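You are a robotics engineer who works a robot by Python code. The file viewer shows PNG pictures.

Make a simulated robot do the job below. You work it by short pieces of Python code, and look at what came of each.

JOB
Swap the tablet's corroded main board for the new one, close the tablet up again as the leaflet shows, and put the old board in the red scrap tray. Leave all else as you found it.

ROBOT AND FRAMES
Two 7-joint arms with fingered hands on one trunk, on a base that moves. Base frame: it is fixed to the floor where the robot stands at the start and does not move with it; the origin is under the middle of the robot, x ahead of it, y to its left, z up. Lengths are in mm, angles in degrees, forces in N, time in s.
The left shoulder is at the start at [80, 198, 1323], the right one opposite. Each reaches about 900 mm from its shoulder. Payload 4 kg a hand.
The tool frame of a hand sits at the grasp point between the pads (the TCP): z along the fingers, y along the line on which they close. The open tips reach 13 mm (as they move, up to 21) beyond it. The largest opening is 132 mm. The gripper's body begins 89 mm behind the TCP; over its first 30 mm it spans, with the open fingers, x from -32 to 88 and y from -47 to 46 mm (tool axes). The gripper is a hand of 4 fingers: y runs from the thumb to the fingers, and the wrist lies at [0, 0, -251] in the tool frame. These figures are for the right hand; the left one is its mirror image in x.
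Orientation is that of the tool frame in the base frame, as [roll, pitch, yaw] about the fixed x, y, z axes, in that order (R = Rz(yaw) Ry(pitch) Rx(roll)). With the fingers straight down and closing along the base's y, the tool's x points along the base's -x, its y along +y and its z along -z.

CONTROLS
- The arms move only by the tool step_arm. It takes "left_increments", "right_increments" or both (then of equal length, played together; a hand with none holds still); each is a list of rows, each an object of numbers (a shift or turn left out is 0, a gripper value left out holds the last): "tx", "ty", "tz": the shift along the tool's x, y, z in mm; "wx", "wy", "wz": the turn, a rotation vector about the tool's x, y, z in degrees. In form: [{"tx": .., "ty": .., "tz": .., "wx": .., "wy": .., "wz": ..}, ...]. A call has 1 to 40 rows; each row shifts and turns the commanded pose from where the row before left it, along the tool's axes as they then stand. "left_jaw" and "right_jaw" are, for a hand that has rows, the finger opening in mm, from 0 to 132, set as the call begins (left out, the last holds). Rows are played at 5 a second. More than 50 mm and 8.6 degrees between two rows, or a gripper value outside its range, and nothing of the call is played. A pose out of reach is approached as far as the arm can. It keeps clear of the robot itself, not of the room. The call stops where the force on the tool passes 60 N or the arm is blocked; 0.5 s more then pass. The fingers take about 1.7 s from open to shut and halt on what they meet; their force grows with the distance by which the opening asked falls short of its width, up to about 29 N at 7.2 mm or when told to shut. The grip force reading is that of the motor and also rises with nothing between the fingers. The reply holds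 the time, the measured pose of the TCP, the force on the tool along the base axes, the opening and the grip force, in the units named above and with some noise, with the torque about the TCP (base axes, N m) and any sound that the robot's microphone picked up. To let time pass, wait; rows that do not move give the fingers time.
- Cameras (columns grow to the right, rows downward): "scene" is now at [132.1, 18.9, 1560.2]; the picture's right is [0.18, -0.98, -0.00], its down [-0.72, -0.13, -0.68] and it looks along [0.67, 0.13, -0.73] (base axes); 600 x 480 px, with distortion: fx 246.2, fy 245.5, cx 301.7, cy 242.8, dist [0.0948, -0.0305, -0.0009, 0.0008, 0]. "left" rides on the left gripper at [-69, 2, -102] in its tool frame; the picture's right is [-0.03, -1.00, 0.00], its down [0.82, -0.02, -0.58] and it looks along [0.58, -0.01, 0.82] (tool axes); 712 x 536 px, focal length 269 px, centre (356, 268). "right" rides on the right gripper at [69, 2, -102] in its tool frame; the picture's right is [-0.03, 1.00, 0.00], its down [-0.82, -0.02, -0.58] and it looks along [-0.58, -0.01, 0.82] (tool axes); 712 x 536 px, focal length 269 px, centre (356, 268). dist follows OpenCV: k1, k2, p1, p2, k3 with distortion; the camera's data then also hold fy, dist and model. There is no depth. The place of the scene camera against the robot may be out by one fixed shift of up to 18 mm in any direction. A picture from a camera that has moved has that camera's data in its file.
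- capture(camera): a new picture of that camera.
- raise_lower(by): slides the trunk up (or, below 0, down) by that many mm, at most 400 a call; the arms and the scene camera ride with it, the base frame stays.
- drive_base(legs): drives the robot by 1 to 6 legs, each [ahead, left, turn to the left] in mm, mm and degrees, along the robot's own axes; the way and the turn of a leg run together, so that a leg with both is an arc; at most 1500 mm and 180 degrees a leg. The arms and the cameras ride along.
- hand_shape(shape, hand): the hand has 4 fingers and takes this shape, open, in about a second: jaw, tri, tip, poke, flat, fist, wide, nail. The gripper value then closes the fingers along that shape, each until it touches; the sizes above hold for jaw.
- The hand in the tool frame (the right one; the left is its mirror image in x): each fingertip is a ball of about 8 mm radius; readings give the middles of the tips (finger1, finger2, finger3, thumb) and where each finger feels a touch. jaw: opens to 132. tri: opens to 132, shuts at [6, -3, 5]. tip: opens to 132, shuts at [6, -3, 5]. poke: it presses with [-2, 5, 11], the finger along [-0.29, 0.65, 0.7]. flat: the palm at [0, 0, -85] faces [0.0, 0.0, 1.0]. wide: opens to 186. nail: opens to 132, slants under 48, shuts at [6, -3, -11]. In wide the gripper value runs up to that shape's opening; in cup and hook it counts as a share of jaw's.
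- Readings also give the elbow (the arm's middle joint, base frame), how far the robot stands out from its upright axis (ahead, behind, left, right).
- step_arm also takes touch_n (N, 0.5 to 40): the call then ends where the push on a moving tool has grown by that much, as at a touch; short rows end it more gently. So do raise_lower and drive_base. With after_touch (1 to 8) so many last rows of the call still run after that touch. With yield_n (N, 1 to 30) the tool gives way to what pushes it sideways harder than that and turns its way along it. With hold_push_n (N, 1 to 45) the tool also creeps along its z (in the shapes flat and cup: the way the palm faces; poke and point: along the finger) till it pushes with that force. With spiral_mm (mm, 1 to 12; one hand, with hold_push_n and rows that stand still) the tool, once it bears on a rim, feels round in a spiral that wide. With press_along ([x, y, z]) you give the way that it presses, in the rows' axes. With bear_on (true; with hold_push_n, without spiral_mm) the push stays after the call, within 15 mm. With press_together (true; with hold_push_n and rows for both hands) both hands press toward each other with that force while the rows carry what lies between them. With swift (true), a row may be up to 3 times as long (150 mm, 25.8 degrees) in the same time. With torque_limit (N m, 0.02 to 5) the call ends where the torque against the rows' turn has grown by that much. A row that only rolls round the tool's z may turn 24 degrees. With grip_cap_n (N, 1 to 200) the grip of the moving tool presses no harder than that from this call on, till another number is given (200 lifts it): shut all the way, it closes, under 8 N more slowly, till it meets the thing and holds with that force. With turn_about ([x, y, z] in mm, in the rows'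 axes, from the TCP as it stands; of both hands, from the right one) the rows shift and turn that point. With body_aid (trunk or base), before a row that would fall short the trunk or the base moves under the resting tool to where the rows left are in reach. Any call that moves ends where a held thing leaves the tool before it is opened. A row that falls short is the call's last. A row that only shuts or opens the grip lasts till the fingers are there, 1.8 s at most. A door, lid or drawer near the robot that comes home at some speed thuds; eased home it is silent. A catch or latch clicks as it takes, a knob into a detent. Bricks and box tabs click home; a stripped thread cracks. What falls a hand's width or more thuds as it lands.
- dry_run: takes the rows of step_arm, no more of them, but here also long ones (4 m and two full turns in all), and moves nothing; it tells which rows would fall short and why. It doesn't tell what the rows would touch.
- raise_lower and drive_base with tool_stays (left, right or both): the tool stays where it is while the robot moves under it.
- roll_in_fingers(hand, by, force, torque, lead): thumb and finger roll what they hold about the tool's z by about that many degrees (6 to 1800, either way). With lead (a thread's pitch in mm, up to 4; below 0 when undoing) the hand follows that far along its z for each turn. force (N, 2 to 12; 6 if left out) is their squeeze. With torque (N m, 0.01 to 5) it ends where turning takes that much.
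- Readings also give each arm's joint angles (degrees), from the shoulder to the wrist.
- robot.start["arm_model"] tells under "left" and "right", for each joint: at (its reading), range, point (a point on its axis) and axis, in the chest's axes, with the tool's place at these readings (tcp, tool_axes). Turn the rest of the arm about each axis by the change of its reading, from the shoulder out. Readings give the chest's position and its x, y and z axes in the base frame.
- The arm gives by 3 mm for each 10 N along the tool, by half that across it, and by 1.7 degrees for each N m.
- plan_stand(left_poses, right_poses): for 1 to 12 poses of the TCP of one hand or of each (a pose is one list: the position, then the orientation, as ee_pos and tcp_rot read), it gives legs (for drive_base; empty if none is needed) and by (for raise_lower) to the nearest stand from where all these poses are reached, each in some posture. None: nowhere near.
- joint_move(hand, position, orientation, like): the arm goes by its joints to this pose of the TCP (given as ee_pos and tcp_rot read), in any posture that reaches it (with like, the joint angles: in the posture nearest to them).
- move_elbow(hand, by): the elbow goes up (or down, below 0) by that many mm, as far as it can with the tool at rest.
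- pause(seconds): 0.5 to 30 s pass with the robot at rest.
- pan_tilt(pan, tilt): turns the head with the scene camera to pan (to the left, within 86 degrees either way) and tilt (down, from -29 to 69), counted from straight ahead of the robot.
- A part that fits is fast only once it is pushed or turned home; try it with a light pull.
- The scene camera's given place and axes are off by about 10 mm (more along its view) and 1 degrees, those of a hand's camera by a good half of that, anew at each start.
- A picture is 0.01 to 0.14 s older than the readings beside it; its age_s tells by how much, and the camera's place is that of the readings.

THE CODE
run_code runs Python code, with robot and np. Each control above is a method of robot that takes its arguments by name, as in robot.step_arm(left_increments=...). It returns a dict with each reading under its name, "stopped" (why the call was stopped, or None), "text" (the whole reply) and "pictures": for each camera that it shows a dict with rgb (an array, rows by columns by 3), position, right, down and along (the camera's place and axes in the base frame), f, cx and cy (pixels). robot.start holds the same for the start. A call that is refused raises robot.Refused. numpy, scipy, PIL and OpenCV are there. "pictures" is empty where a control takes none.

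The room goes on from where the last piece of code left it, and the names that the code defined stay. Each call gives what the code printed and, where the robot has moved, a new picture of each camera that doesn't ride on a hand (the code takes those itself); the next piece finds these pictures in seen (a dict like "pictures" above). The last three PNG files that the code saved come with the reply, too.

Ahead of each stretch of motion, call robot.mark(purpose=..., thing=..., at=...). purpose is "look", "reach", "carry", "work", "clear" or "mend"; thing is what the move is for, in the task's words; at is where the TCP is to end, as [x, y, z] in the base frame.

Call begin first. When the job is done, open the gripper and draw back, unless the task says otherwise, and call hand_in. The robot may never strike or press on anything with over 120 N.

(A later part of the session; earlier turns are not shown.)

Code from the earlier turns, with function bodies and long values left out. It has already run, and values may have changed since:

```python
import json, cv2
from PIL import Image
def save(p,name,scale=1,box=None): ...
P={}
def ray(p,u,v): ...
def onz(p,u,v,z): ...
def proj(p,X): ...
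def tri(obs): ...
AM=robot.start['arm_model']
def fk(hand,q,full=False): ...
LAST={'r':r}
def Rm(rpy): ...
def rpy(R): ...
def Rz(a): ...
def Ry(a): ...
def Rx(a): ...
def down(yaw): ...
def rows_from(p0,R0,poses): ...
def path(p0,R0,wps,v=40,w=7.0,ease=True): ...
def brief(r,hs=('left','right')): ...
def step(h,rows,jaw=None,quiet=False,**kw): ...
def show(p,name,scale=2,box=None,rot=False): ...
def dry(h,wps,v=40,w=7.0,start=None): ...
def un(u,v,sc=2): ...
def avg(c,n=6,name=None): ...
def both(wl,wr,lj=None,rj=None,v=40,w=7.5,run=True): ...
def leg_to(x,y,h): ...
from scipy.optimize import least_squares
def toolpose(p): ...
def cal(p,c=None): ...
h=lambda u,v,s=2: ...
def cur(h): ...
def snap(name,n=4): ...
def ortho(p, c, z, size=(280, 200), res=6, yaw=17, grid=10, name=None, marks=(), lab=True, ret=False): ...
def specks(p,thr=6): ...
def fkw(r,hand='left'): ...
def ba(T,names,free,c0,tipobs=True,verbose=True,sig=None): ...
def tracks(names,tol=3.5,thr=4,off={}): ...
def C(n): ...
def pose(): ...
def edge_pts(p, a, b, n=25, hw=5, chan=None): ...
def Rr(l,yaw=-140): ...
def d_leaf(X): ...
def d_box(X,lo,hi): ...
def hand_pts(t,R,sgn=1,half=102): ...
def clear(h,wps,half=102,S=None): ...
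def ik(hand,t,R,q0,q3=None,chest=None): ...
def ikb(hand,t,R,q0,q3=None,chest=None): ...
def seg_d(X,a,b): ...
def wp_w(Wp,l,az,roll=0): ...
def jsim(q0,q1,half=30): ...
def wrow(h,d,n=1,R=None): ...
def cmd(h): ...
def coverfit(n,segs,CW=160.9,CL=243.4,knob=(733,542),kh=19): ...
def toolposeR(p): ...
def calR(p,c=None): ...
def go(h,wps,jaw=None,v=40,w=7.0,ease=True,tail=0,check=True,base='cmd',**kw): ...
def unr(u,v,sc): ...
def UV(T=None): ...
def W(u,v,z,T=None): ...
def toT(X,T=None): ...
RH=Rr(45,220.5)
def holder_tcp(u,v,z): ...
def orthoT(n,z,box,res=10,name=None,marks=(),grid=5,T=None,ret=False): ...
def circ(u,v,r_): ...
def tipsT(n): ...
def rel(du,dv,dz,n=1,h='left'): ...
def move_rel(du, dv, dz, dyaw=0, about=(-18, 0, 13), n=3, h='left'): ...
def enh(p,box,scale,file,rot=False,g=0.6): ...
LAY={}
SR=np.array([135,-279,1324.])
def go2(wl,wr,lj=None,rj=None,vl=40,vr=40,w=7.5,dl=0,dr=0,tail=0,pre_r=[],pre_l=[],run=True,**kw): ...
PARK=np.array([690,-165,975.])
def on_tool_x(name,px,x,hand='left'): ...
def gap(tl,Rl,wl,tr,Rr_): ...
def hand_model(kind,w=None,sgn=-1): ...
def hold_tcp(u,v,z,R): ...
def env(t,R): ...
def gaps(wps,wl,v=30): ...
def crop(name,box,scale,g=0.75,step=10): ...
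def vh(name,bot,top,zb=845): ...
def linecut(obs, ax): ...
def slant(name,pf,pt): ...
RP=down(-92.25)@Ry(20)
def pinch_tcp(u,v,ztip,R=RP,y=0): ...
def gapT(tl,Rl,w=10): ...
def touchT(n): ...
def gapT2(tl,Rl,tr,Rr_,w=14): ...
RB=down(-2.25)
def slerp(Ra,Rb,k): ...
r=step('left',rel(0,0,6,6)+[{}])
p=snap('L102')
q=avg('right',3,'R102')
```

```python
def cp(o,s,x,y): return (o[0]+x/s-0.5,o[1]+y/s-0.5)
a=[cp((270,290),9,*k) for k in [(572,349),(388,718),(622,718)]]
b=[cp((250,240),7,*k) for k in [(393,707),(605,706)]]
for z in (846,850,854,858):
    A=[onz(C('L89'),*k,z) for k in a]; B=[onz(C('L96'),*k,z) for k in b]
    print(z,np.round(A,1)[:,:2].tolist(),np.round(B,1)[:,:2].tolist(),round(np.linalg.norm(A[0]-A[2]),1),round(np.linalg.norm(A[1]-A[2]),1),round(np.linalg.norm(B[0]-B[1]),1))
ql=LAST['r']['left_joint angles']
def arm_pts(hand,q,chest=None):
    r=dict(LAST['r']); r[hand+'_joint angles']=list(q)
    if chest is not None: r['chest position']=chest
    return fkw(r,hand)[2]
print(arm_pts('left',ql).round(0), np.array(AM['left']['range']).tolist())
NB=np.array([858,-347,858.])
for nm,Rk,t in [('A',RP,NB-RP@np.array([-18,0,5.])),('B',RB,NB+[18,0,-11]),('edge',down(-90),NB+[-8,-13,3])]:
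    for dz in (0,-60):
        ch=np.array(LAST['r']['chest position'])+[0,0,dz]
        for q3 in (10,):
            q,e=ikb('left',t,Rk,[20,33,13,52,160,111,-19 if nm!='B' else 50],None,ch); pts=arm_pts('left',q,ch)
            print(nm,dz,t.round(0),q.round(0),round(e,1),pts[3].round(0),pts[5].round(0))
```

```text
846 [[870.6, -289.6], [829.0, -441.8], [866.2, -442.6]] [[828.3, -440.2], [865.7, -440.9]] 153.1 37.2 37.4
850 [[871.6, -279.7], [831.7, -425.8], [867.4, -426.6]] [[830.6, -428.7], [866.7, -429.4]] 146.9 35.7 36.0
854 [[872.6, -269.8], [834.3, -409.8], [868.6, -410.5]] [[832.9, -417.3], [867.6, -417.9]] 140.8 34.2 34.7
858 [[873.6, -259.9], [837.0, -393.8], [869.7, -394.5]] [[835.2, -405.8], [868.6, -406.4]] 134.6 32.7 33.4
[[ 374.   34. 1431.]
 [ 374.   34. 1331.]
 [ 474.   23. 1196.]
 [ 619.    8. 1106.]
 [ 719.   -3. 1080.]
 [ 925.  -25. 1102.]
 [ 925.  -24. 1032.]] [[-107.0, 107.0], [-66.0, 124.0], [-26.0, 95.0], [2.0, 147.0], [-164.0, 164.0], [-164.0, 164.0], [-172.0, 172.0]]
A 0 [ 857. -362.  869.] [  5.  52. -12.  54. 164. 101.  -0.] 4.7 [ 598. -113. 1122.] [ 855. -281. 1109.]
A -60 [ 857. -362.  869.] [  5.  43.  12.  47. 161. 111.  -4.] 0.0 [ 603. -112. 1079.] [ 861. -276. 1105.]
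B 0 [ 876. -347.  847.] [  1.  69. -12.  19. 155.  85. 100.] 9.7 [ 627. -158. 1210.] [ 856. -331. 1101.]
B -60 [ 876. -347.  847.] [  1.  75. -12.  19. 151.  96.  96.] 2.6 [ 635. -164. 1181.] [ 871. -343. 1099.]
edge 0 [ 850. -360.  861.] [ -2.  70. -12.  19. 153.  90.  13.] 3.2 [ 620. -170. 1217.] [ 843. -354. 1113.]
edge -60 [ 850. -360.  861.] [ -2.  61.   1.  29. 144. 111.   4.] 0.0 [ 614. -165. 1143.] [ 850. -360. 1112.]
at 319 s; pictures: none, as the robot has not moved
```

```python
q=C('L102'); t,R=toolpose(P['L102']); im=P['L102']['rgb'].copy()
for (x0,x1,y0,y1,col) in [(-44,-8.3,-60,86,(0,255,0)),(-27.7,8,-86,60,(255,0,0)),(-8,27.7,-60,86,(255,255,0))]:
    X=np.array([t+R@np.array([x,y,0.]) for x,y in [(x0,y0),(x1,y0),(x1,y1),(x0,y1)]])
    cv2.polylines(im,[np.round(proj(q,X)).astype(np.int32)],True,col,1)
Image.fromarray(im).resize((1424,1072)).save('a.png')
CAN=np.array([860,-341.3,846.3])
for nm,Rk,t_ in [('far',down(-1.7),CAN+[-18,0,0]),('180',down(-181.7),CAN+[-18,0,0]),('near',down(-1.7),CAN+[18,0,0])]:
    for dz in (-40,-70,-100,-130):
      for up in (0,45):
        ch=np.array(LAST['r']['chest position'])+[0,0,dz]
        q_,e=ikb('left',t_+[0,0,up],Rk,[0,55,5,35,150,105,95 if nm!='180' else -85],None,ch); pts=arm_pts('left',q_,ch)
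        dl=min(d_leaf(pts[3]+(pts[5]-pts[3])*k) for k in np.linspace(0,1,11))
        print(nm,dz,up,q_.round(0),round(e,1),pts[3].round(0),round(dl))
```

```text
far -40 0 [ -1.  52.   6.  33. 144. 111.  91.] 0.0 [ 604. -150. 1130.] 84
far -40 45 [ -1.  49.  14.  35. 139. 121.  86.] 0.0 [ 602. -149. 1137.] 91
far -70 0 [ -1.  50.  11.  35. 140. 118.  87.] 0.0 [ 602. -149. 1103.] 83
far -70 45 [ -1.  48.  20.  33. 135. 126.  82.] 0.0 [ 603. -150. 1119.] 88
far -100 0 [ -1.  48.  17.  34. 137. 124.  84.] 0.0 [ 602. -150. 1082.] 84
far -100 45 [ -1.  47.  27.  30. 133. 130.  80.] 0.0 [ 604. -151. 1106.] 86
far -130 0 [ -1.  48.  23.  32. 134. 129.  81.] 0.0 [ 603. -150. 1067.] 85
far -130 45 [ -1.  48.  33.  25. 131. 133.  78.] 0.0 [ 605. -151. 1097.] 85
180 -40 0 [ -1.  52.   6.  33. 144. 111. -89.] 0.0 [ 603. -150. 1130.] 84
180 -40 45 [ -1.  49.  14.  35. 138. 121. -94.] 0.0 [ 602. -149. 1137.] 91
180 -70 0 [ -1.  50.  11.  35. 140. 118. -93.] 0.0 [ 602. -149. 1103.] 83
180 -70 45 [ -1.  48.  20.  33. 135. 126. -98.] 0.0 [ 603. -150. 1119.] 88
180 -100 0 [ -1.  48.  17.  34. 137. 124. -96.] 0.0 [ 602. -150. 1082.] 84
180 -100 45 [  -1.   47.   27.   30.  133.  130. -100.] 0.0 [ 604. -151. 1106.] 86
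180 -130 0 [ -1.  48.  23.  32. 134. 129. -99.] 0.0 [ 603. -150. 1067.] 85
180 -130 45 [  -1.   48.   33.   25.  131.  133. -102.] 0.0 [ 605. -151. 1097.] 85
near -40 0 [  1.  73. -12.  19. 152.  93.  97.] 4.1 [ 634. -160. 1190.] 111
near -40 45 [  1.  71.  -6.  21. 147. 104.  92.] 0.0 [ 636. -161. 1199.] 124
near -70 0 [  1.  75. -12.  19. 150.  98.  95.] 1.0 [ 637. -162. 1175.] 108
near -70 45 [  1.  65.   3.  24. 142. 114.  87.] 0.0 [ 632. -158. 1163.] 112
near -100 0 [  1.  67.  -0.  23. 145. 110.  90.] 0.0 [ 633. -159. 1133.] 100
near -100 45 [  1.  63.   9.  24. 139. 120.  84.] 0.0 [ 631. -158. 1141.] 106
near -130 0 [  1.  64.   6.  25. 141. 117.  86.] 0.0 [ 632. -158. 1106.] 99
near -130 45 [  1.  63.  14.  22. 136. 124.  81.] 0.0 [ 632. -158. 1125.] 103
at 319 s; pictures: a.png
```

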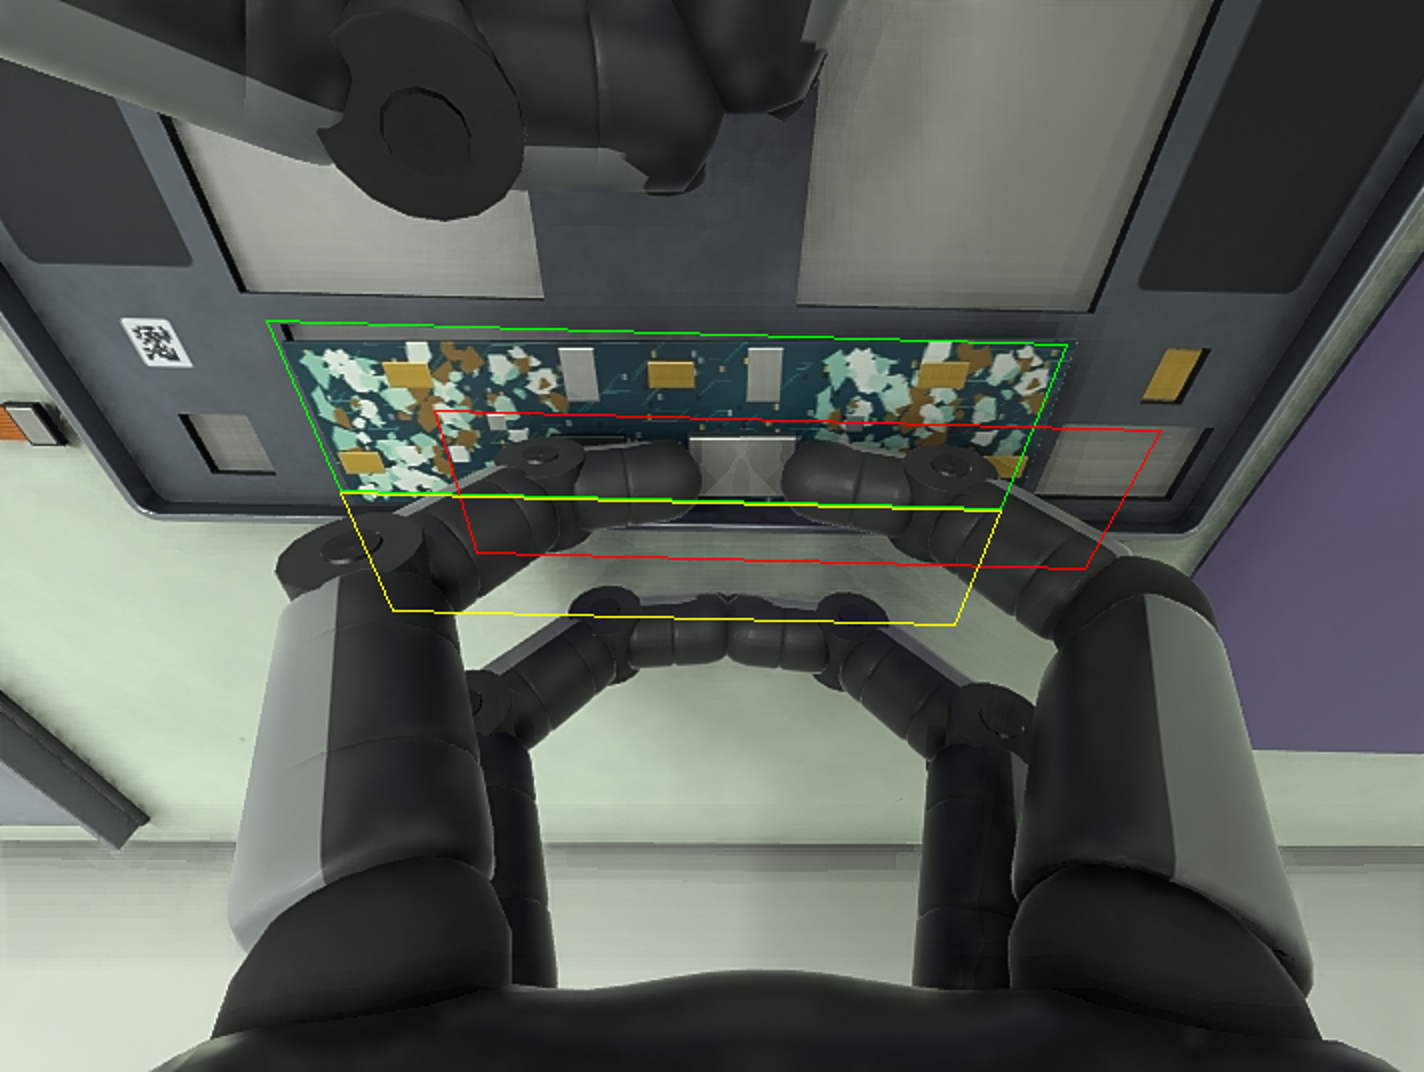

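```python
cl=cmd('left'); Rl=cur('left')[1]; cr=cmd('right'); tr,Rr_=cur('right'); print(cl,cr,tr)
PARK2=np.array([560,-215,1012.])
wr=[(tr+[-2,-1,12],Rr_),(tr+[-50,-36,52],Rr_),((665,-155,982),slerp(Rr_,RH,0.6)),(PARK2,RH)]
print(np.array([env(p_,R_) for p_,R_ in path(cr,Rr_,wr,35,7)]).round(0).T)
wl=[(cl+[0,0,18],Rl),((915,10,897),down(-10)),((865,95,910),down(-36)),((770,180,910),down(-68)),((672,222,890),down(-90))]
go2(wl,wr,vl=28,vr=35,w=6,dl=1,tail=1,run=False)
q_=LAST['r']['left_joint angles']
for p_,R_ in path(cl,Rl,wl,28,6)[::3]+[(np.array([672,222,842.]),down(-90))]:
    q_,e=ikb('left',p_,R_,q_); print(p_.round(0),q_.round(0),arm_pts('left',q_)[3].round(0))
ch=np.array(LAST['r']['chest position'])+[0,0,-50]
for k in ['long','strip','plate','batL','batR','short','spk','cam']:
    t_,R_=LAY[k][:2]; q_,e=ikb('left',t_,R_,[45,10,30,90,150,120,0 if k not in('batL','batR','short') else 80],None,ch); print(k,t_.round(0),q_.round(0),round(e,1),arm_pts('left',q_,ch)[3].round(0))
```

```text
[925.21 -24.11 850.93] [829.03 -39.56 858.33] [832.  -38.2 871.4]
[[ 99. 101.  86.  73.  66.  67.  70.  64.  56.  36.  32.  42.  47.]
 [ 53.  60.  37.  24.  34.  39.  34.  38.  53.  69.  86.  98. 104.]
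 [621. 606. 575. 544. 515. 486. 458. 431. 404. 378. 352. 333. 324.]]
20 every row is in reach
left fingertips at the last pose, as now bent (base frame): [[656.0, 239.0, 901.0], [666.0, 203.0, 905.0], [677.0, 203.0, 905.0], [688.0, 240.0, 901.0]]
right fingertips at the last pose, as now bent (base frame): [[551.0, -218.0, 1001.0], [571.0, -199.0, 1024.0], [578.0, -207.0, 1024.0], [560.0, -225.0, 1001.0]]
[925. -24. 862.] [ 32.  37.  11.  50. 138. 121.  52.] [ 620.    7. 1108.]
[909.  25. 901.] [ 37.  28.  24.  54. 130. 134.  27.] [ 605.   30. 1105.]
[874.  83. 910.] [ 43.  16.  37.  56. 126. 140.  -1.] [ 575.   54. 1097.]
[829. 134. 910.] [ 50.   4.  48.  58. 124. 143. -28.] [ 538.   70. 1090.]
[773. 178. 910.] [ 58.  -9.  60.  60. 123. 144. -54.] [ 492.   77. 1087.]
[701. 212. 898.] [ 66. -24.  68.  66. 125. 141. -77.] [ 438.   69. 1081.]
[672. 222. 842.] [ 70. -27.  60.  69. 134. 129. -79.] [ 414.   59. 1061.]
long [533.  90. 841.] [ 57. -62.  56. 115. 127. 138. -74.] 0.0 [ 249.  -11. 1032.]
strip [572. 121. 840.] [ 60. -57.  63. 102. 125. 140. -79.] 0.0 [ 295.    2. 1025.]
plate [621. 116. 840.] [ 56. -49.  68.  91. 124. 142. -76.] 0.0 [ 338.   22. 1023.]
batL [696. 126. 845.] [ 54. -32.  67.  76. 123. 144.  15.] 0.0 [ 410.   44. 1021.]
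batR [710.  42. 843.] [ 39. -30.  65.  77. 121. 145.  28.] 0.0 [ 414.   34. 1017.]
short [830. 158. 842.] [ 53.   7.  43.  59. 127. 138.  20.] 0.0 [ 539.   78. 1033.]
spk [807. 160. 867.] [ 65.   4.  51.  52. 141. 148. -81.] 0.0 [ 526.  110. 1047.]
cam [ 897. -220.  865.] [ 20.  34.  15.  56. 158. 121. -22.] 0.0 [ 605.  -40. 1057.]
at 319 s; pictures: scene
```

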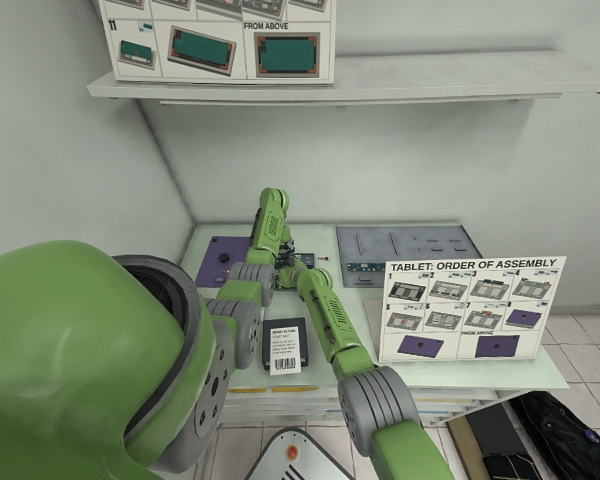

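```python
PARK2=np.array([560,-202,1012.])
wr=[(tr+[0,0,2],Rr_),(tr+[-3,-2,18],Rr_),(tr+[-50,-34,64],Rr_),((665,-148,988),slerp(Rr_,RH,0.6)),(PARK2,RH)]
print(np.array([env(p_,R_) for p_,R_ in path(cr,Rr_,wr,30,7)]).round(0).T)
robot.mark(purpose='carry',thing='corroded main board',at=[672,222,845])
r=go2(wl,wr,vl=28,vr=30,w=6,dl=1,tail=1)
print(r['left_fingertips'],r.get('left_touch'))
p=snap('L103'); show(p,'a.png',1.6)
ortho(C('L103'),(660,250),863,(160,260),4,0,10,'b.png')
```

```text
[[ 99. 101.  95.  83.  76.  72.  73.  77.  75.  67.  55.  43.  42.  49.
   55.]
 [ 51.  63.  48.  33.  29.  39.  48.  43.  41.  49.  60.  71.  83.  91.
   96.]
 [624. 612. 587. 560. 534. 510. 486. 462. 438. 415. 392. 369. 347. 330.
  322.]]
left pos [865.9, 94.9, 909.3] rot [179.6, 0.1, -36.1] F [0.8, -0.1, 0.1] T [0.03, -0.03, -0.03] w 0.0 gf 13.6 q [45.4, 14.3, 36.7, 59.7, 123.7, 143.5, -10.2] elbow [567.7, 59.0, 1089.1]
right pos [693.9, -131.8, 980.5] rot [-179.8, 47.1, -144.0] F [0.4, -0.5, 0.6] T [-0.01, 0.0, 0.0] w 0.2 gf 6.0 q [-43.5, -10.3, 55.4, 67.0, 47.0, -83.5, -95.7] elbow [243.1, -267.7, 1074.4]
t 321.0 stopped stopped in row 11 (left hand): the held thing left the tool; the commanded pose is now the measured one ["left joints allow a turn about the tool's z of: [180.0, -190.0]", "right joints allow a turn about the tool's z of: [280.0, -80.0]", 'stopped in row 11 (left hand): the held thing left the tool; the commanded pose is now the measured one']
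[[-18.0, 4.6, -10.2], [18.1, 5.9, -9.2], [18.8, -7.1, -10.0], [-18.3, -7.6, -10.1]] None
at 321 s; pictures: scene, a.png, b.png
```

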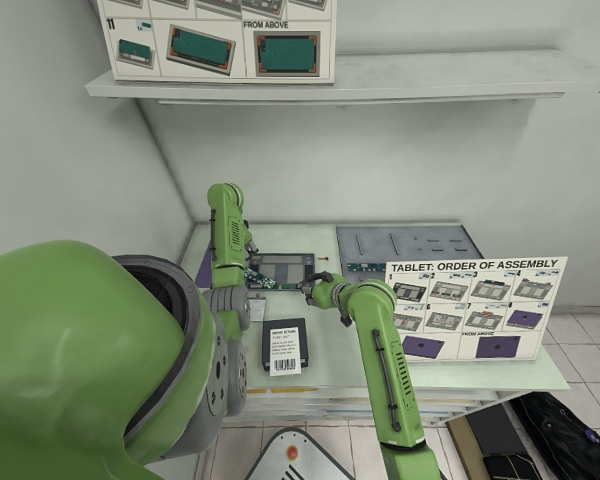

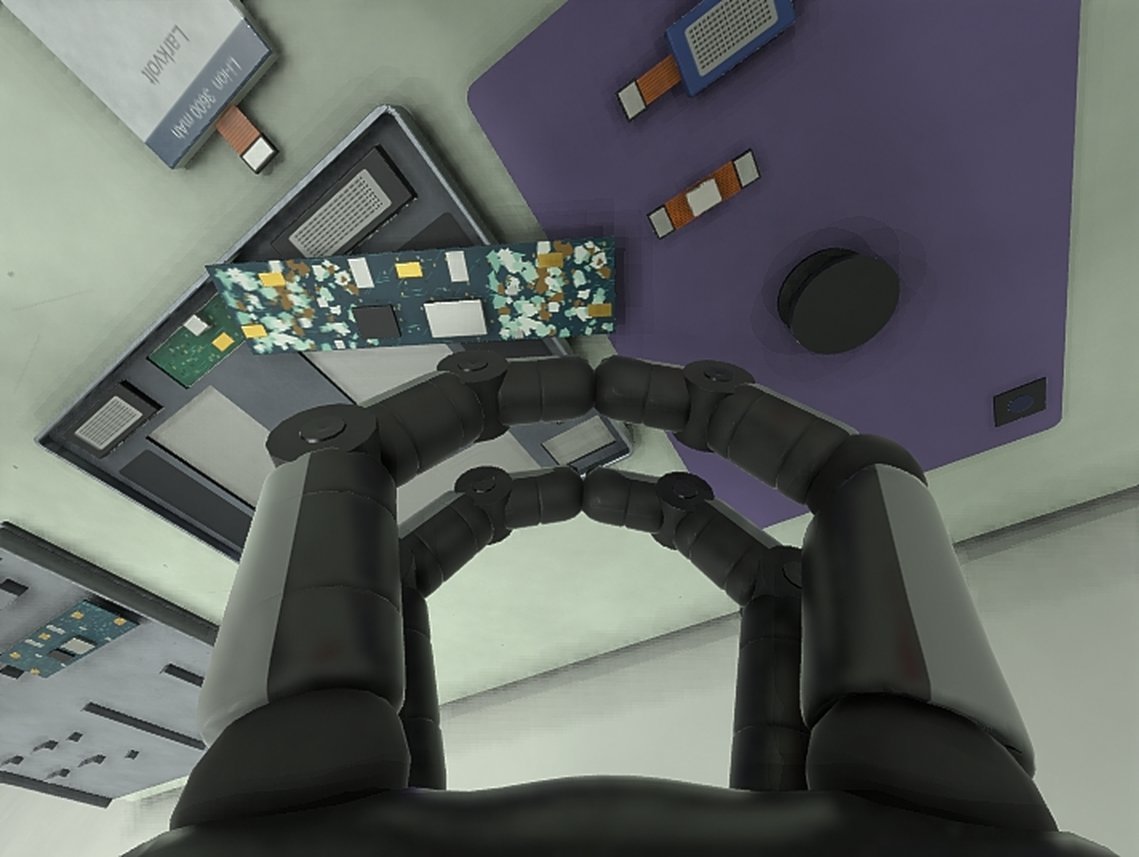

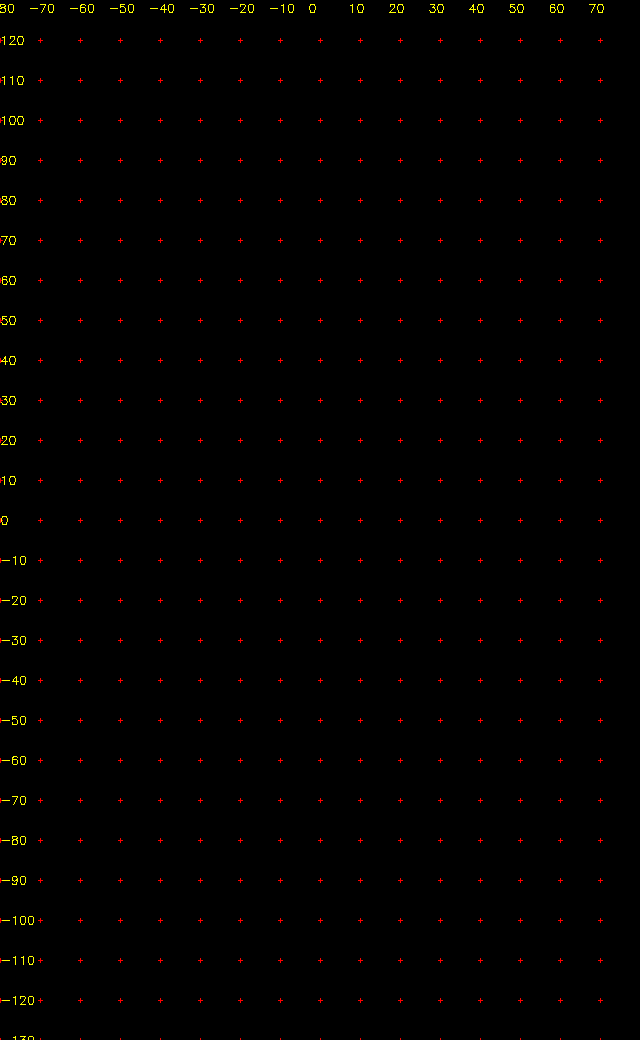

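```python
p=snap('L104',6); s=avg('scene',6,'S104'); q=avg('right',4,'R104')
Image.fromarray(crop('L104',(115,130,275,240),8)).save('a.png')
Image.fromarray(crop('L104',(270,130,430,240),8)).save('b.png')
show(q,'c.png',1.6)
print(LAST['r']['text'])
```

```text
time_s: 321.0
left_ee_pos: [865.9, 94.9, 909.3]
left_tcp_rot: [179.6, 0.1, -36.1]
left_ft_force: [0.8, -0.1, 0.1]
left_ft_torque: [0.03, -0.03, -0.03]
left_grip_width: 0.0
left_grip_force: 13.6
left_shape: nail
left_fingertips: [[-18.0, 4.6, -10.2], [18.1, 5.9, -9.2], [18.8, -7.1, -10.0], [-18.3, -7.6, -10.1]]
left_joint angles: [45.4, 14.3, 36.7, 59.7, 123.7, 143.5, -10.2]
left_elbow: [567.7, 59.0, 1089.1]
right_ee_pos: [693.9, -131.8, 980.5]
right_tcp_rot: [-179.8, 47.1, -144.0]
right_ft_force: [0.4, -0.5, 0.6]
right_ft_torque: [-0.01, 0.0, 0.0]
right_grip_width: 0.2
right_grip_force: 6.0
right_shape: tip
right_fingertips: [[17.0, 4.4, 4.4], [-18.0, 6.2, 5.9], [-18.4, -5.6, 5.9], [18.5, -7.4, 5.5]]
right_joint angles: [-43.5, -10.3, 55.4, 67.0, 47.0, -83.5, -95.7]
right_elbow: [243.1, -267.7, 1074.4]
left joints allow a turn about the tool's z of: [180.0, -190.0]
right joints allow a turn about the tool's z of: [280.0, -80.0]
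trunk travel left (down, up): [-740.0, 100.0]
robot x, y, heading: [191.8, -73.6, -37.7]
stands out: [485.0, 275.0, 611.0, 300.0]
chest position: [194.9, -74.4, 1331.0]
chest axes: [[0.7898, -0.6134, -0.0032], [0.6134, 0.7898, -0.0026], [0.0041, 0.0001, 1.0]]
head pan, tilt: [36.0, 48.1]
stopped in row 11 (left hand): the held thing left the tool; the commanded pose is now the measured one
at 321 s; pictures: a.png, b.png, c.png
```

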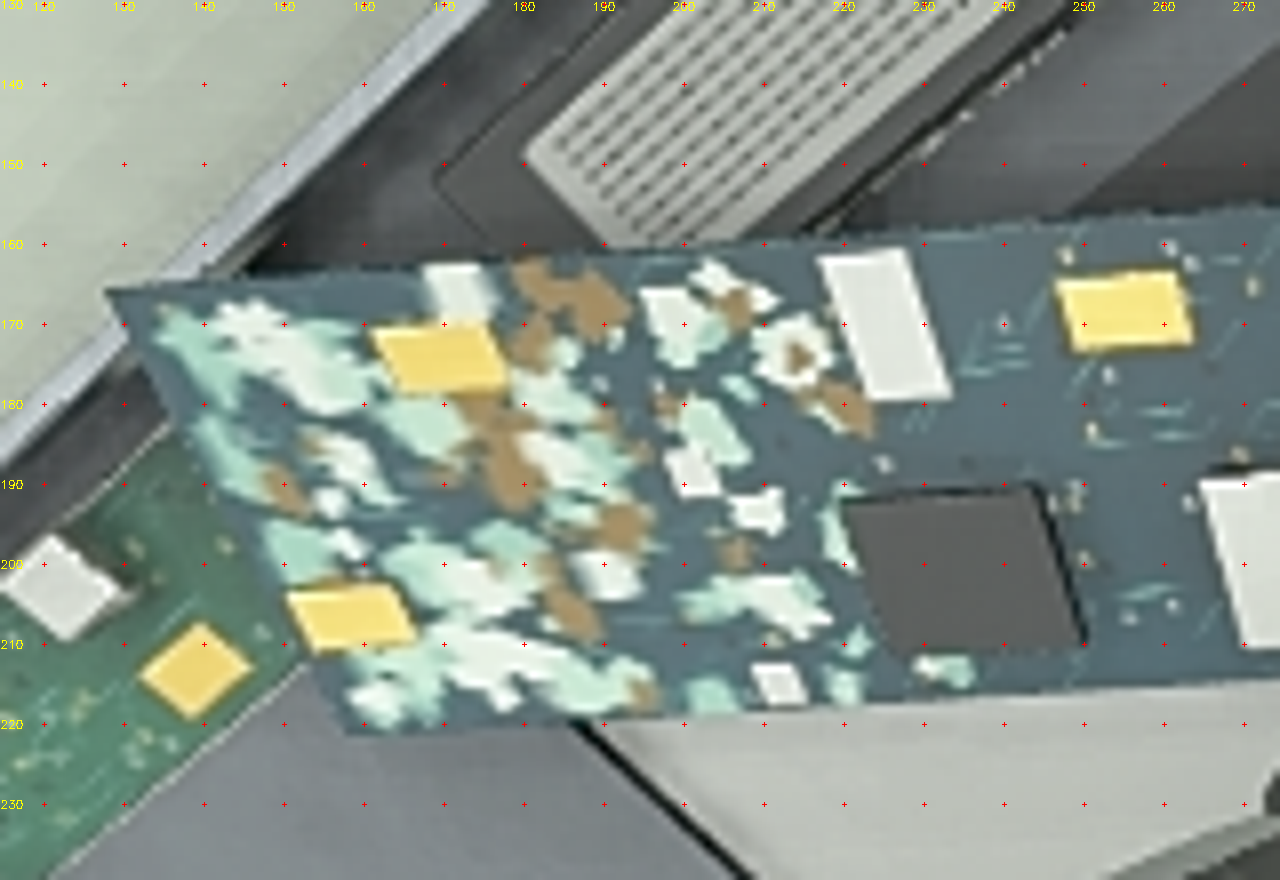

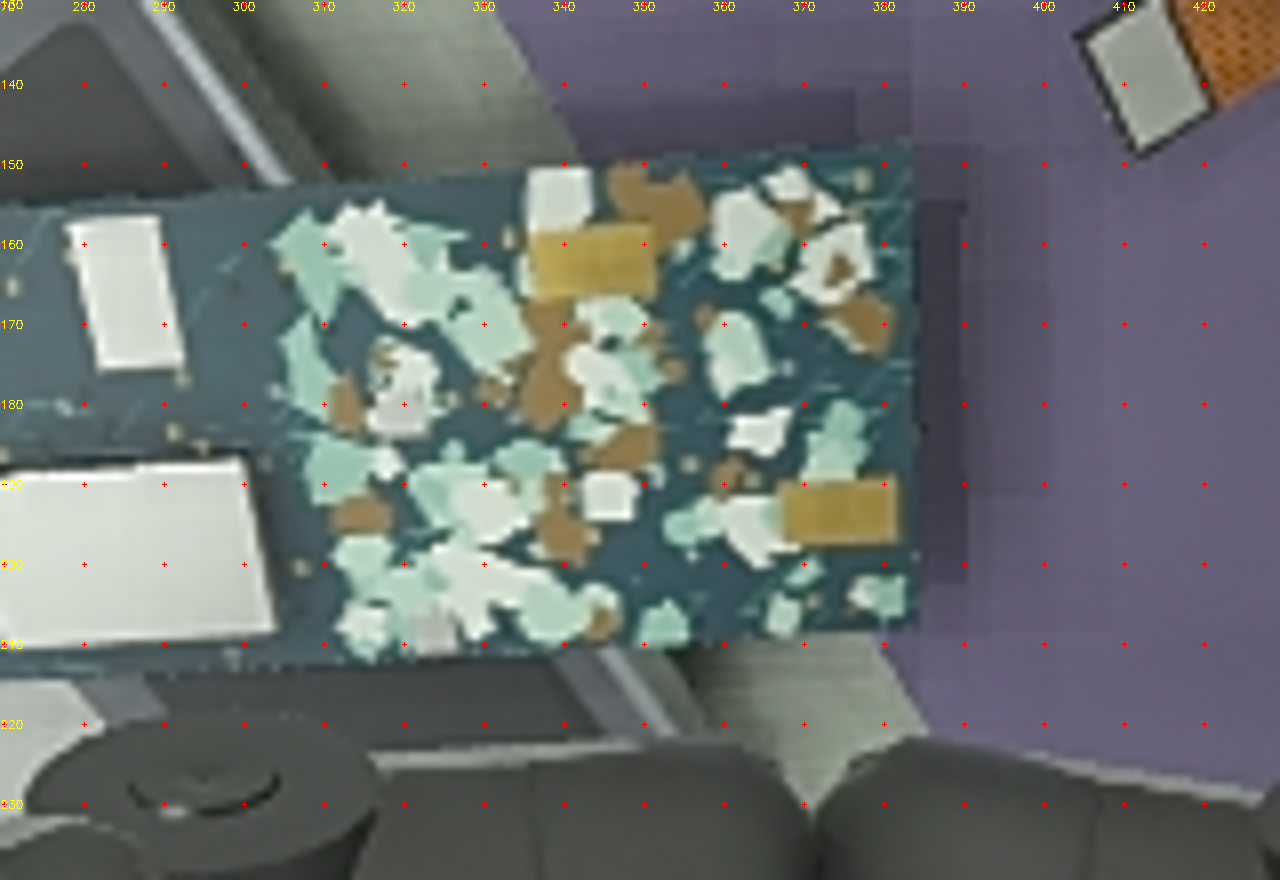

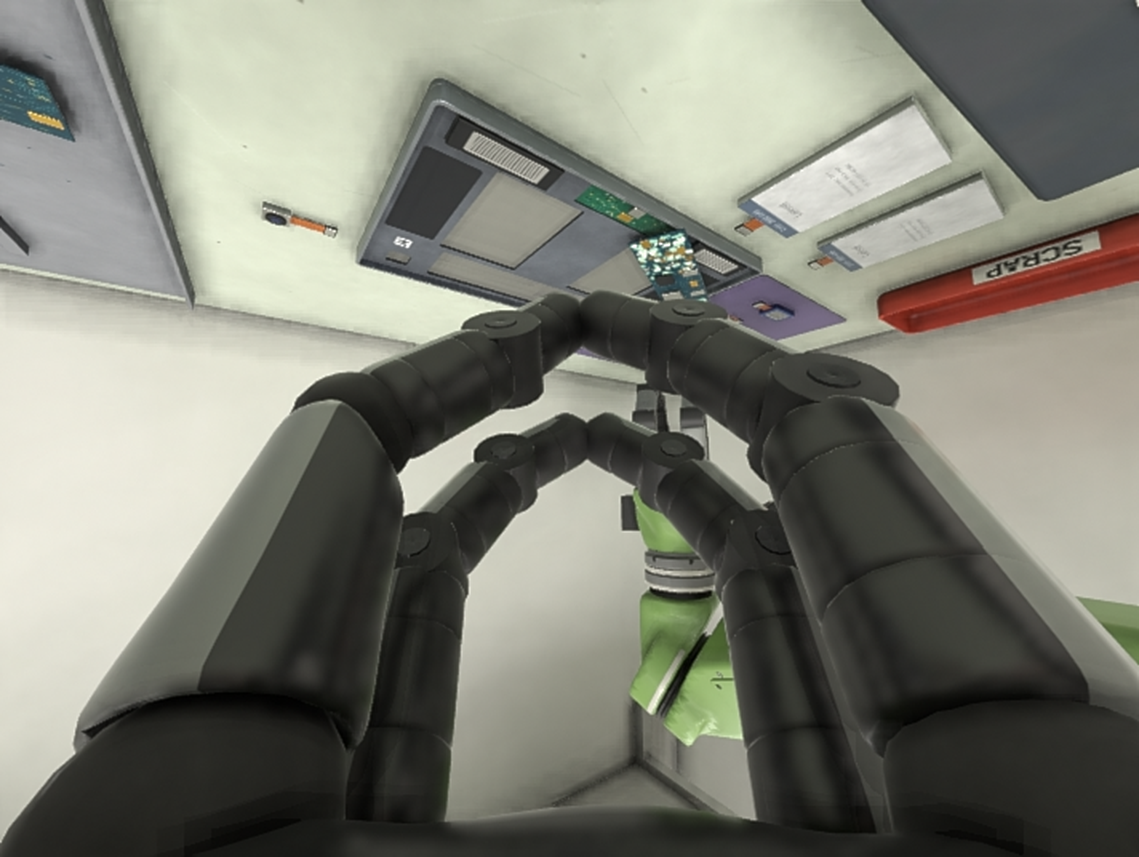

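```python
def fitrect(q,px,obj,x0):
    def res(x):
        Rb=Rm([x[3],x[4],x[5]]); return (proj(q,np.array(obj)@Rb.T+x[:3])-np.array(px)).ravel()
    so=least_squares(res,x0); return so.x,np.abs(so.fun).max()
# board coords: x=v, y=-u
px=[(127.5,165.7),(383.7,148.2),(384,208.3),(158,221.7)]
obj=[(-17.75,-73,0),(-17.75,73,0),(17.75,73,0),(17.75,-73,0)]
x,e=fitrect(C('L104'),px,obj,[830,70,855,0,0,-40]); print(x.round(1),e)
Rb=Rm(x[3:]); print((np.array(obj)@Rb.T+x[:3]).round(1)); print(toT(np.array(obj)@Rb.T+x[:3]).round(1))
orthoT('L104',851,(-180,40,-100,100),5,'a.png',grid=10)
enh(P['R104'],(360,110,480,200),9,'b.png')
enh(P['S104'],(220,245,320,300),11,'c.png')
```

```text
[818.7  54.4 852.5  -1.1   0.8 -31.1] 0.22937901209883194
[[765.8   1.  854.2]
 [841.2 126.  851.3]
 [871.6 107.7 850.9]
 [796.2 -17.3 853.8]]
[[ -32.8  -78.6  854.2]
 [-160.7   -8.3  851.3]
 [-143.6   22.8  850.9]
 [ -15.7  -47.5  853.8]]
at 321 s; pictures: a.png, b.png, c.png
```

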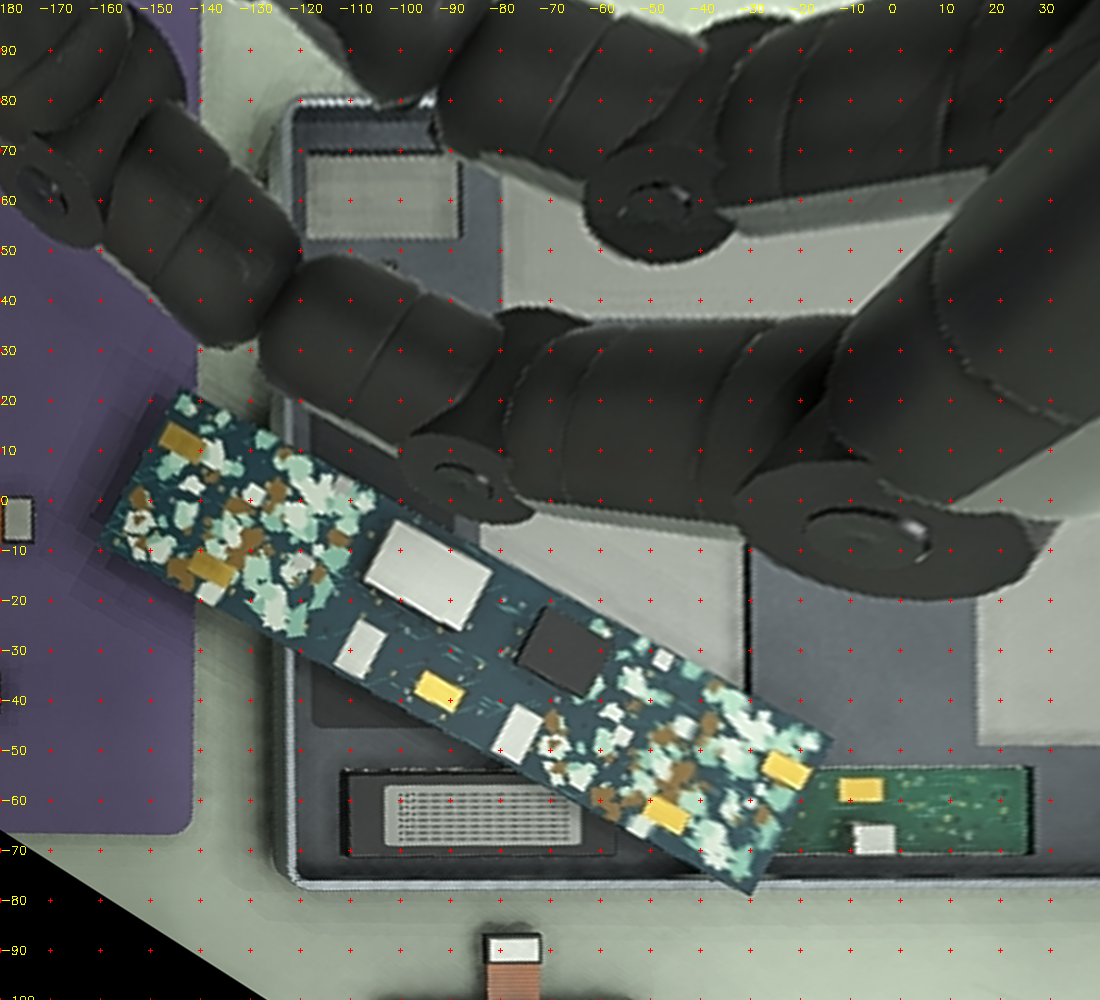

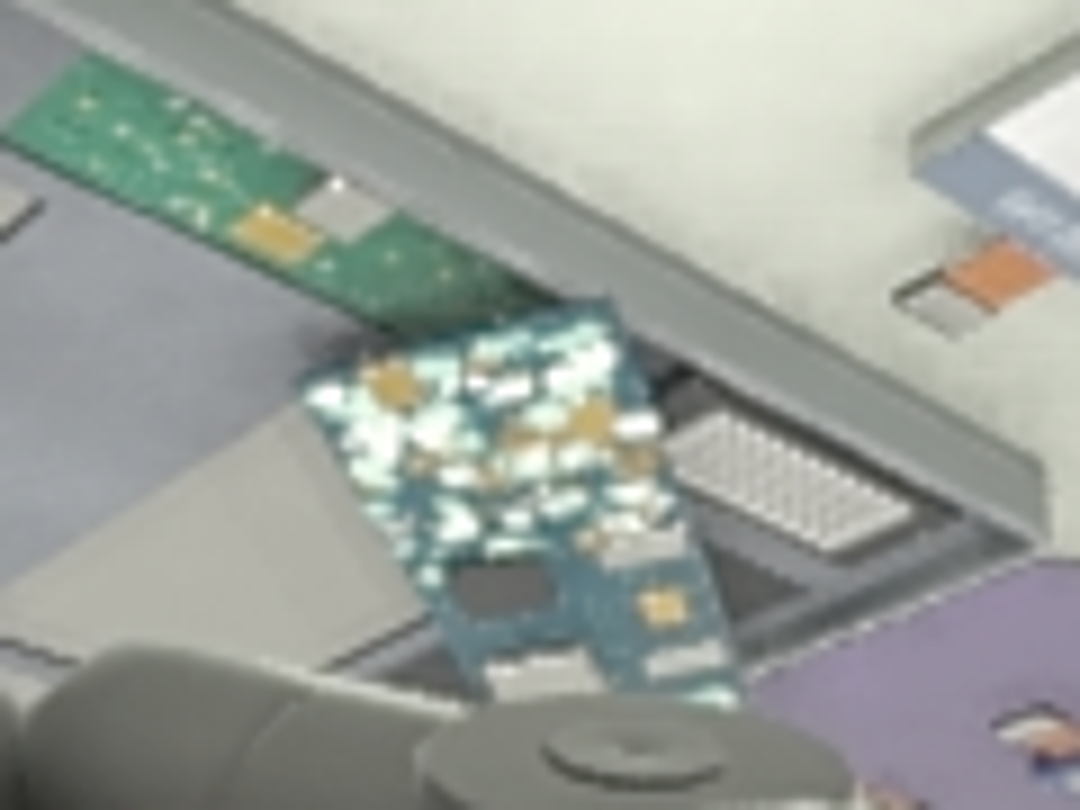

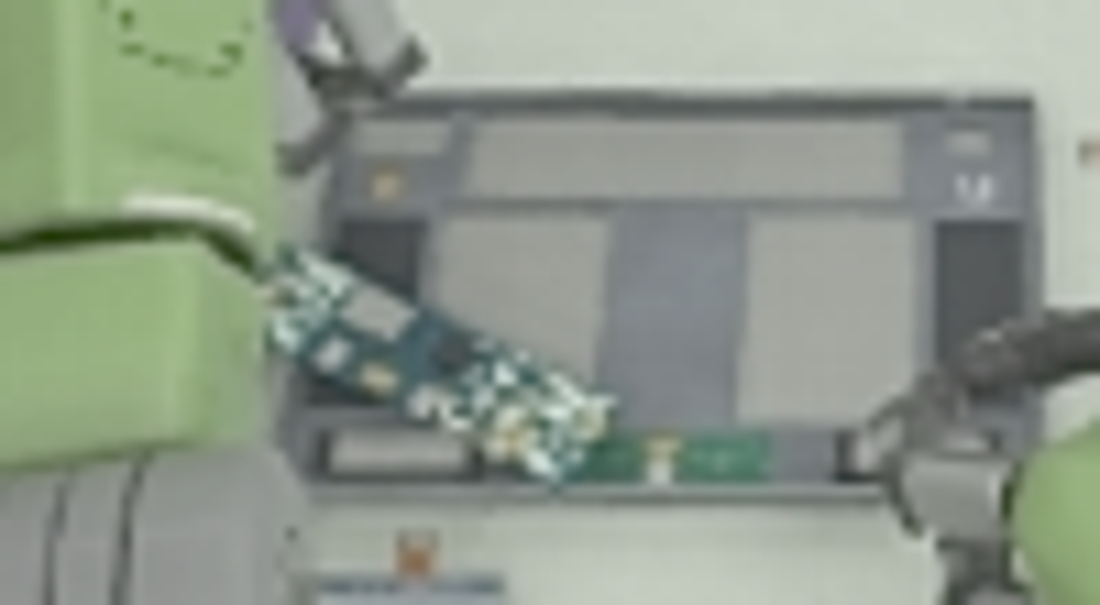

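```python
OB=np.array([818.7,54.4,851.9]); ua=np.radians(-121.1); Ub=np.array([np.cos(ua),np.sin(ua),0])
g=OB+12*Ub; RO=down(58.9)
cl=cmd('left'); Rl=cur('left')[1]; cr=cmd('right'); tr,Rr_=cur('right')
wl=[((835,66,897),down(20)),((g[0]+1,g[1]+1,876),down(55)),((g[0],g[1],864),RO)]
wr=[((630,-167,998),slerp(Rr_,RH,0.6)),(PARK2,RH)]
print(np.array([env(p_,R_) for p_,R_ in path(cr,Rr_,wr,25,7)]).round(0).T)
robot.mark(purpose='mend',thing='corroded main board',at=[round(g[0]),round(g[1]),846])
r=go2(wl,wr,lj=44,vl=25,vr=25,w=8,tail=1,grip_cap_n=10)
p=snap('L105'); show(p,'a.png',1.6)
TB=dict(c=np.array([818.7,54.4,0]),yaw=-31.1)
t_,R_=toolpose(p); print(toT(t_+p['tips']@R_.T,TB).round(1))
orthoT('L105',852,(-90,90,-50,50),7,'b.png',T=TB)
```

```text
[[ 76.  70.  62.  49.  41.  43.  50.  55.]
 [ 45.  49.  56.  65.  75.  84.  92.  96.]
 [436. 421. 402. 383. 363. 344. 329. 322.]]
left pos [812.1, 45.3, 864.8] rot [179.4, 0.0, 58.8] F [-0.7, 1.1, 0.7] T [0.01, 0.03, 0.0] w 43.2 gf 0.0 q [39.6, 10.3, 17.6, 85.7, 119.2, 149.0, 86.1] elbow [514.3, 38.3, 1027.4]
right pos [560.8, -203.3, 1011.1] rot [179.8, 45.1, -139.7] F [1.2, 0.7, 0.3] T [-0.01, 0.0, 0.01] w 0.2 gf 9.8 q [-30.5, -37.5, 67.7, 90.5, 64.9, -105.3, -96.3] elbow [146.0, -283.6, 1064.1]
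t 325.1 stopped None ["left joints allow a turn about the tool's z of: [280.0, -90.0]", "right joints allow a turn about the tool's z of: [280.0, -80.0]"]
[[ 28.6  29.  875. ]
 [ -7.7  29.1 875.8]
 [ -7.5 -30.9 874.3]
 [ 28.4 -31.  874.9]]
at 325 s; pictures: scene, a.png, b.png
```

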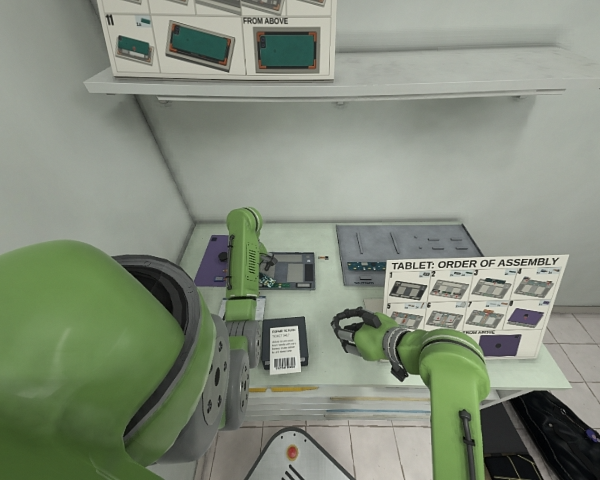

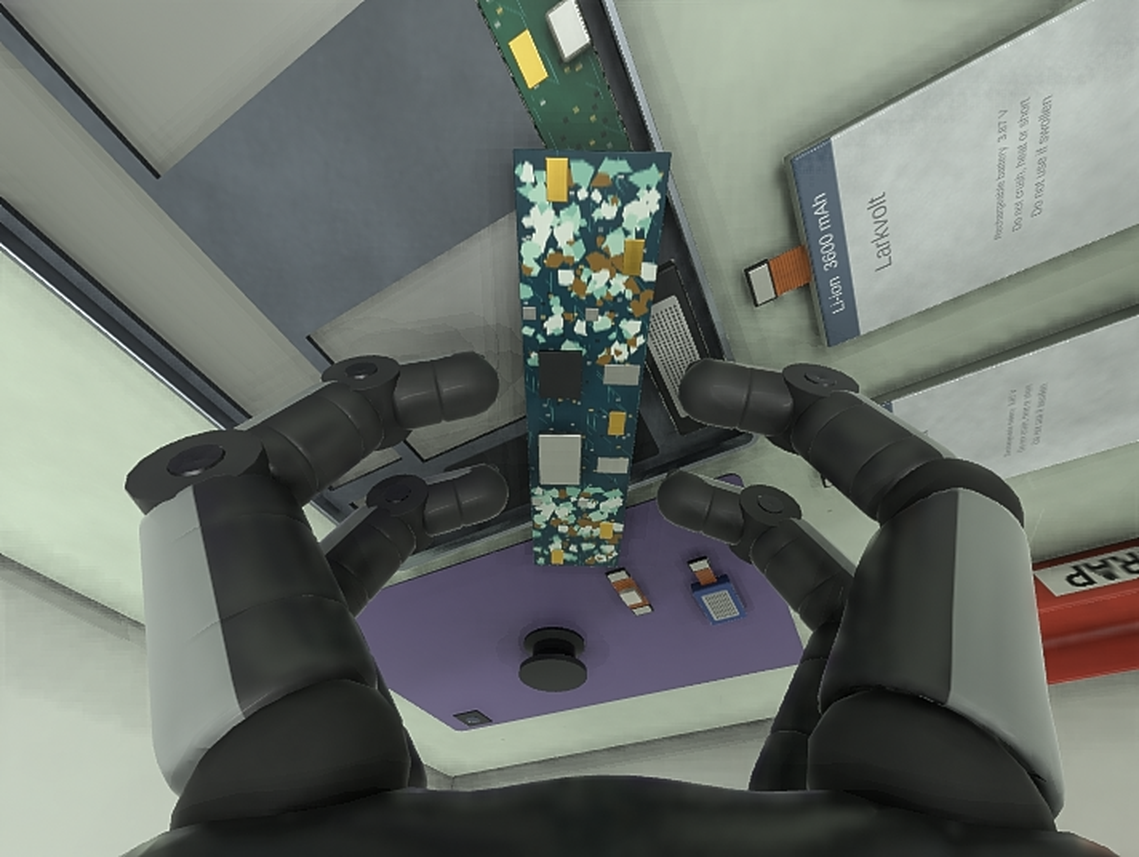

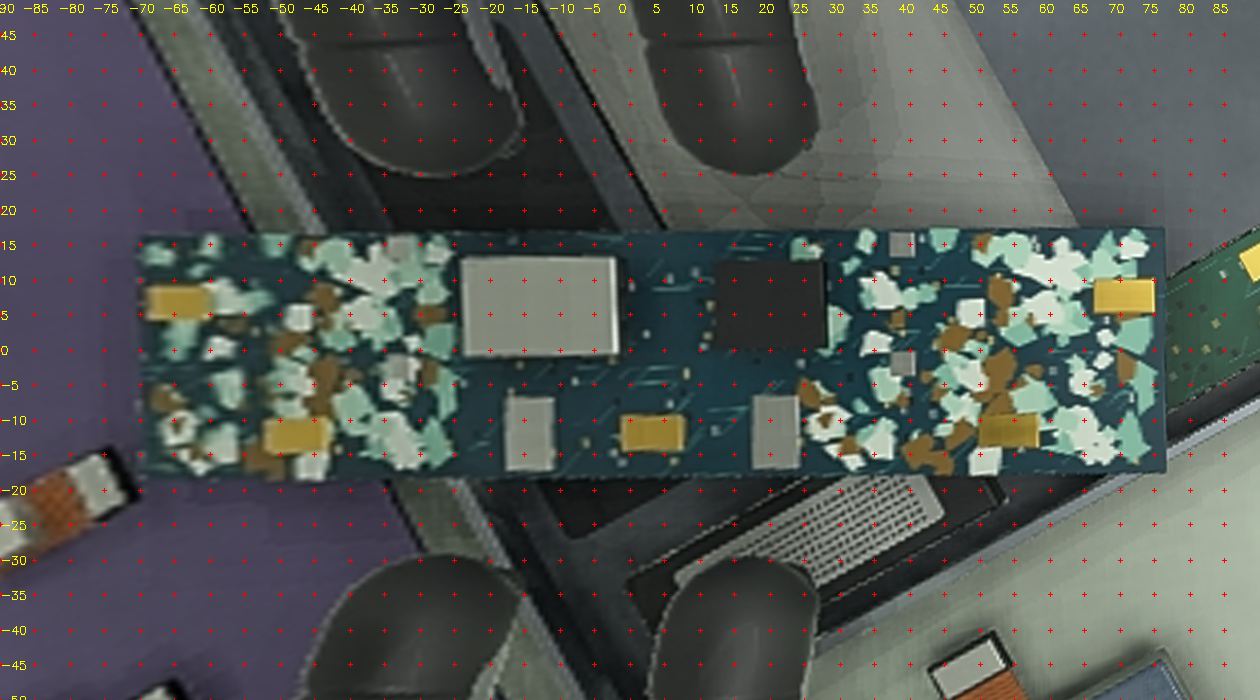

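```python
r=step('left',wrow('left',3*Ub+[0,0,-13],2)+wrow('left',[0,0,-10],7),touch_n=2)
p=snap('L106'); t_,R_=toolpose(p); print(toT(t_+p['tips']@R_.T,TB).round(1),r.get('left_touch'))
orthoT('L106',852,(-90,90,-50,50),7,'b.png',T=TB)
```

```text
left pos [811.6, 41.9, 844.7] rot [179.5, 0.1, 58.8] F [-0.5, -0.5, 0.3] T [-0.02, 0.02, 0.01] w 43.0 gf 0.0 q [39.3, 11.1, 13.9, 85.8, 123.9, 143.1, 91.1] elbow [511.6, 35.9, 1020.9]
t 327.5 stopped stopped in row 8 (left hand): the force on the tool changed by as much as was asked; the commanded pose now lies on the row's line, as far along as the tool got ["left joints allow a turn about the tool's z of: [280.0, -80.0]", "stopped in row 8 (left hand): the force on the tool changed by as much as was asked; the commanded pose now lies on the row's line, as far along as the tool got"]
[[ 32.2  29.9 855.4]
 [ -4.1  30.  856.1]
 [ -3.9 -30.1 854.8]
 [ 32.  -30.1 855.4]] [None, None, None, [-17.4, -30.0, -2.6]]
at 327 s; pictures: scene, b.png
```

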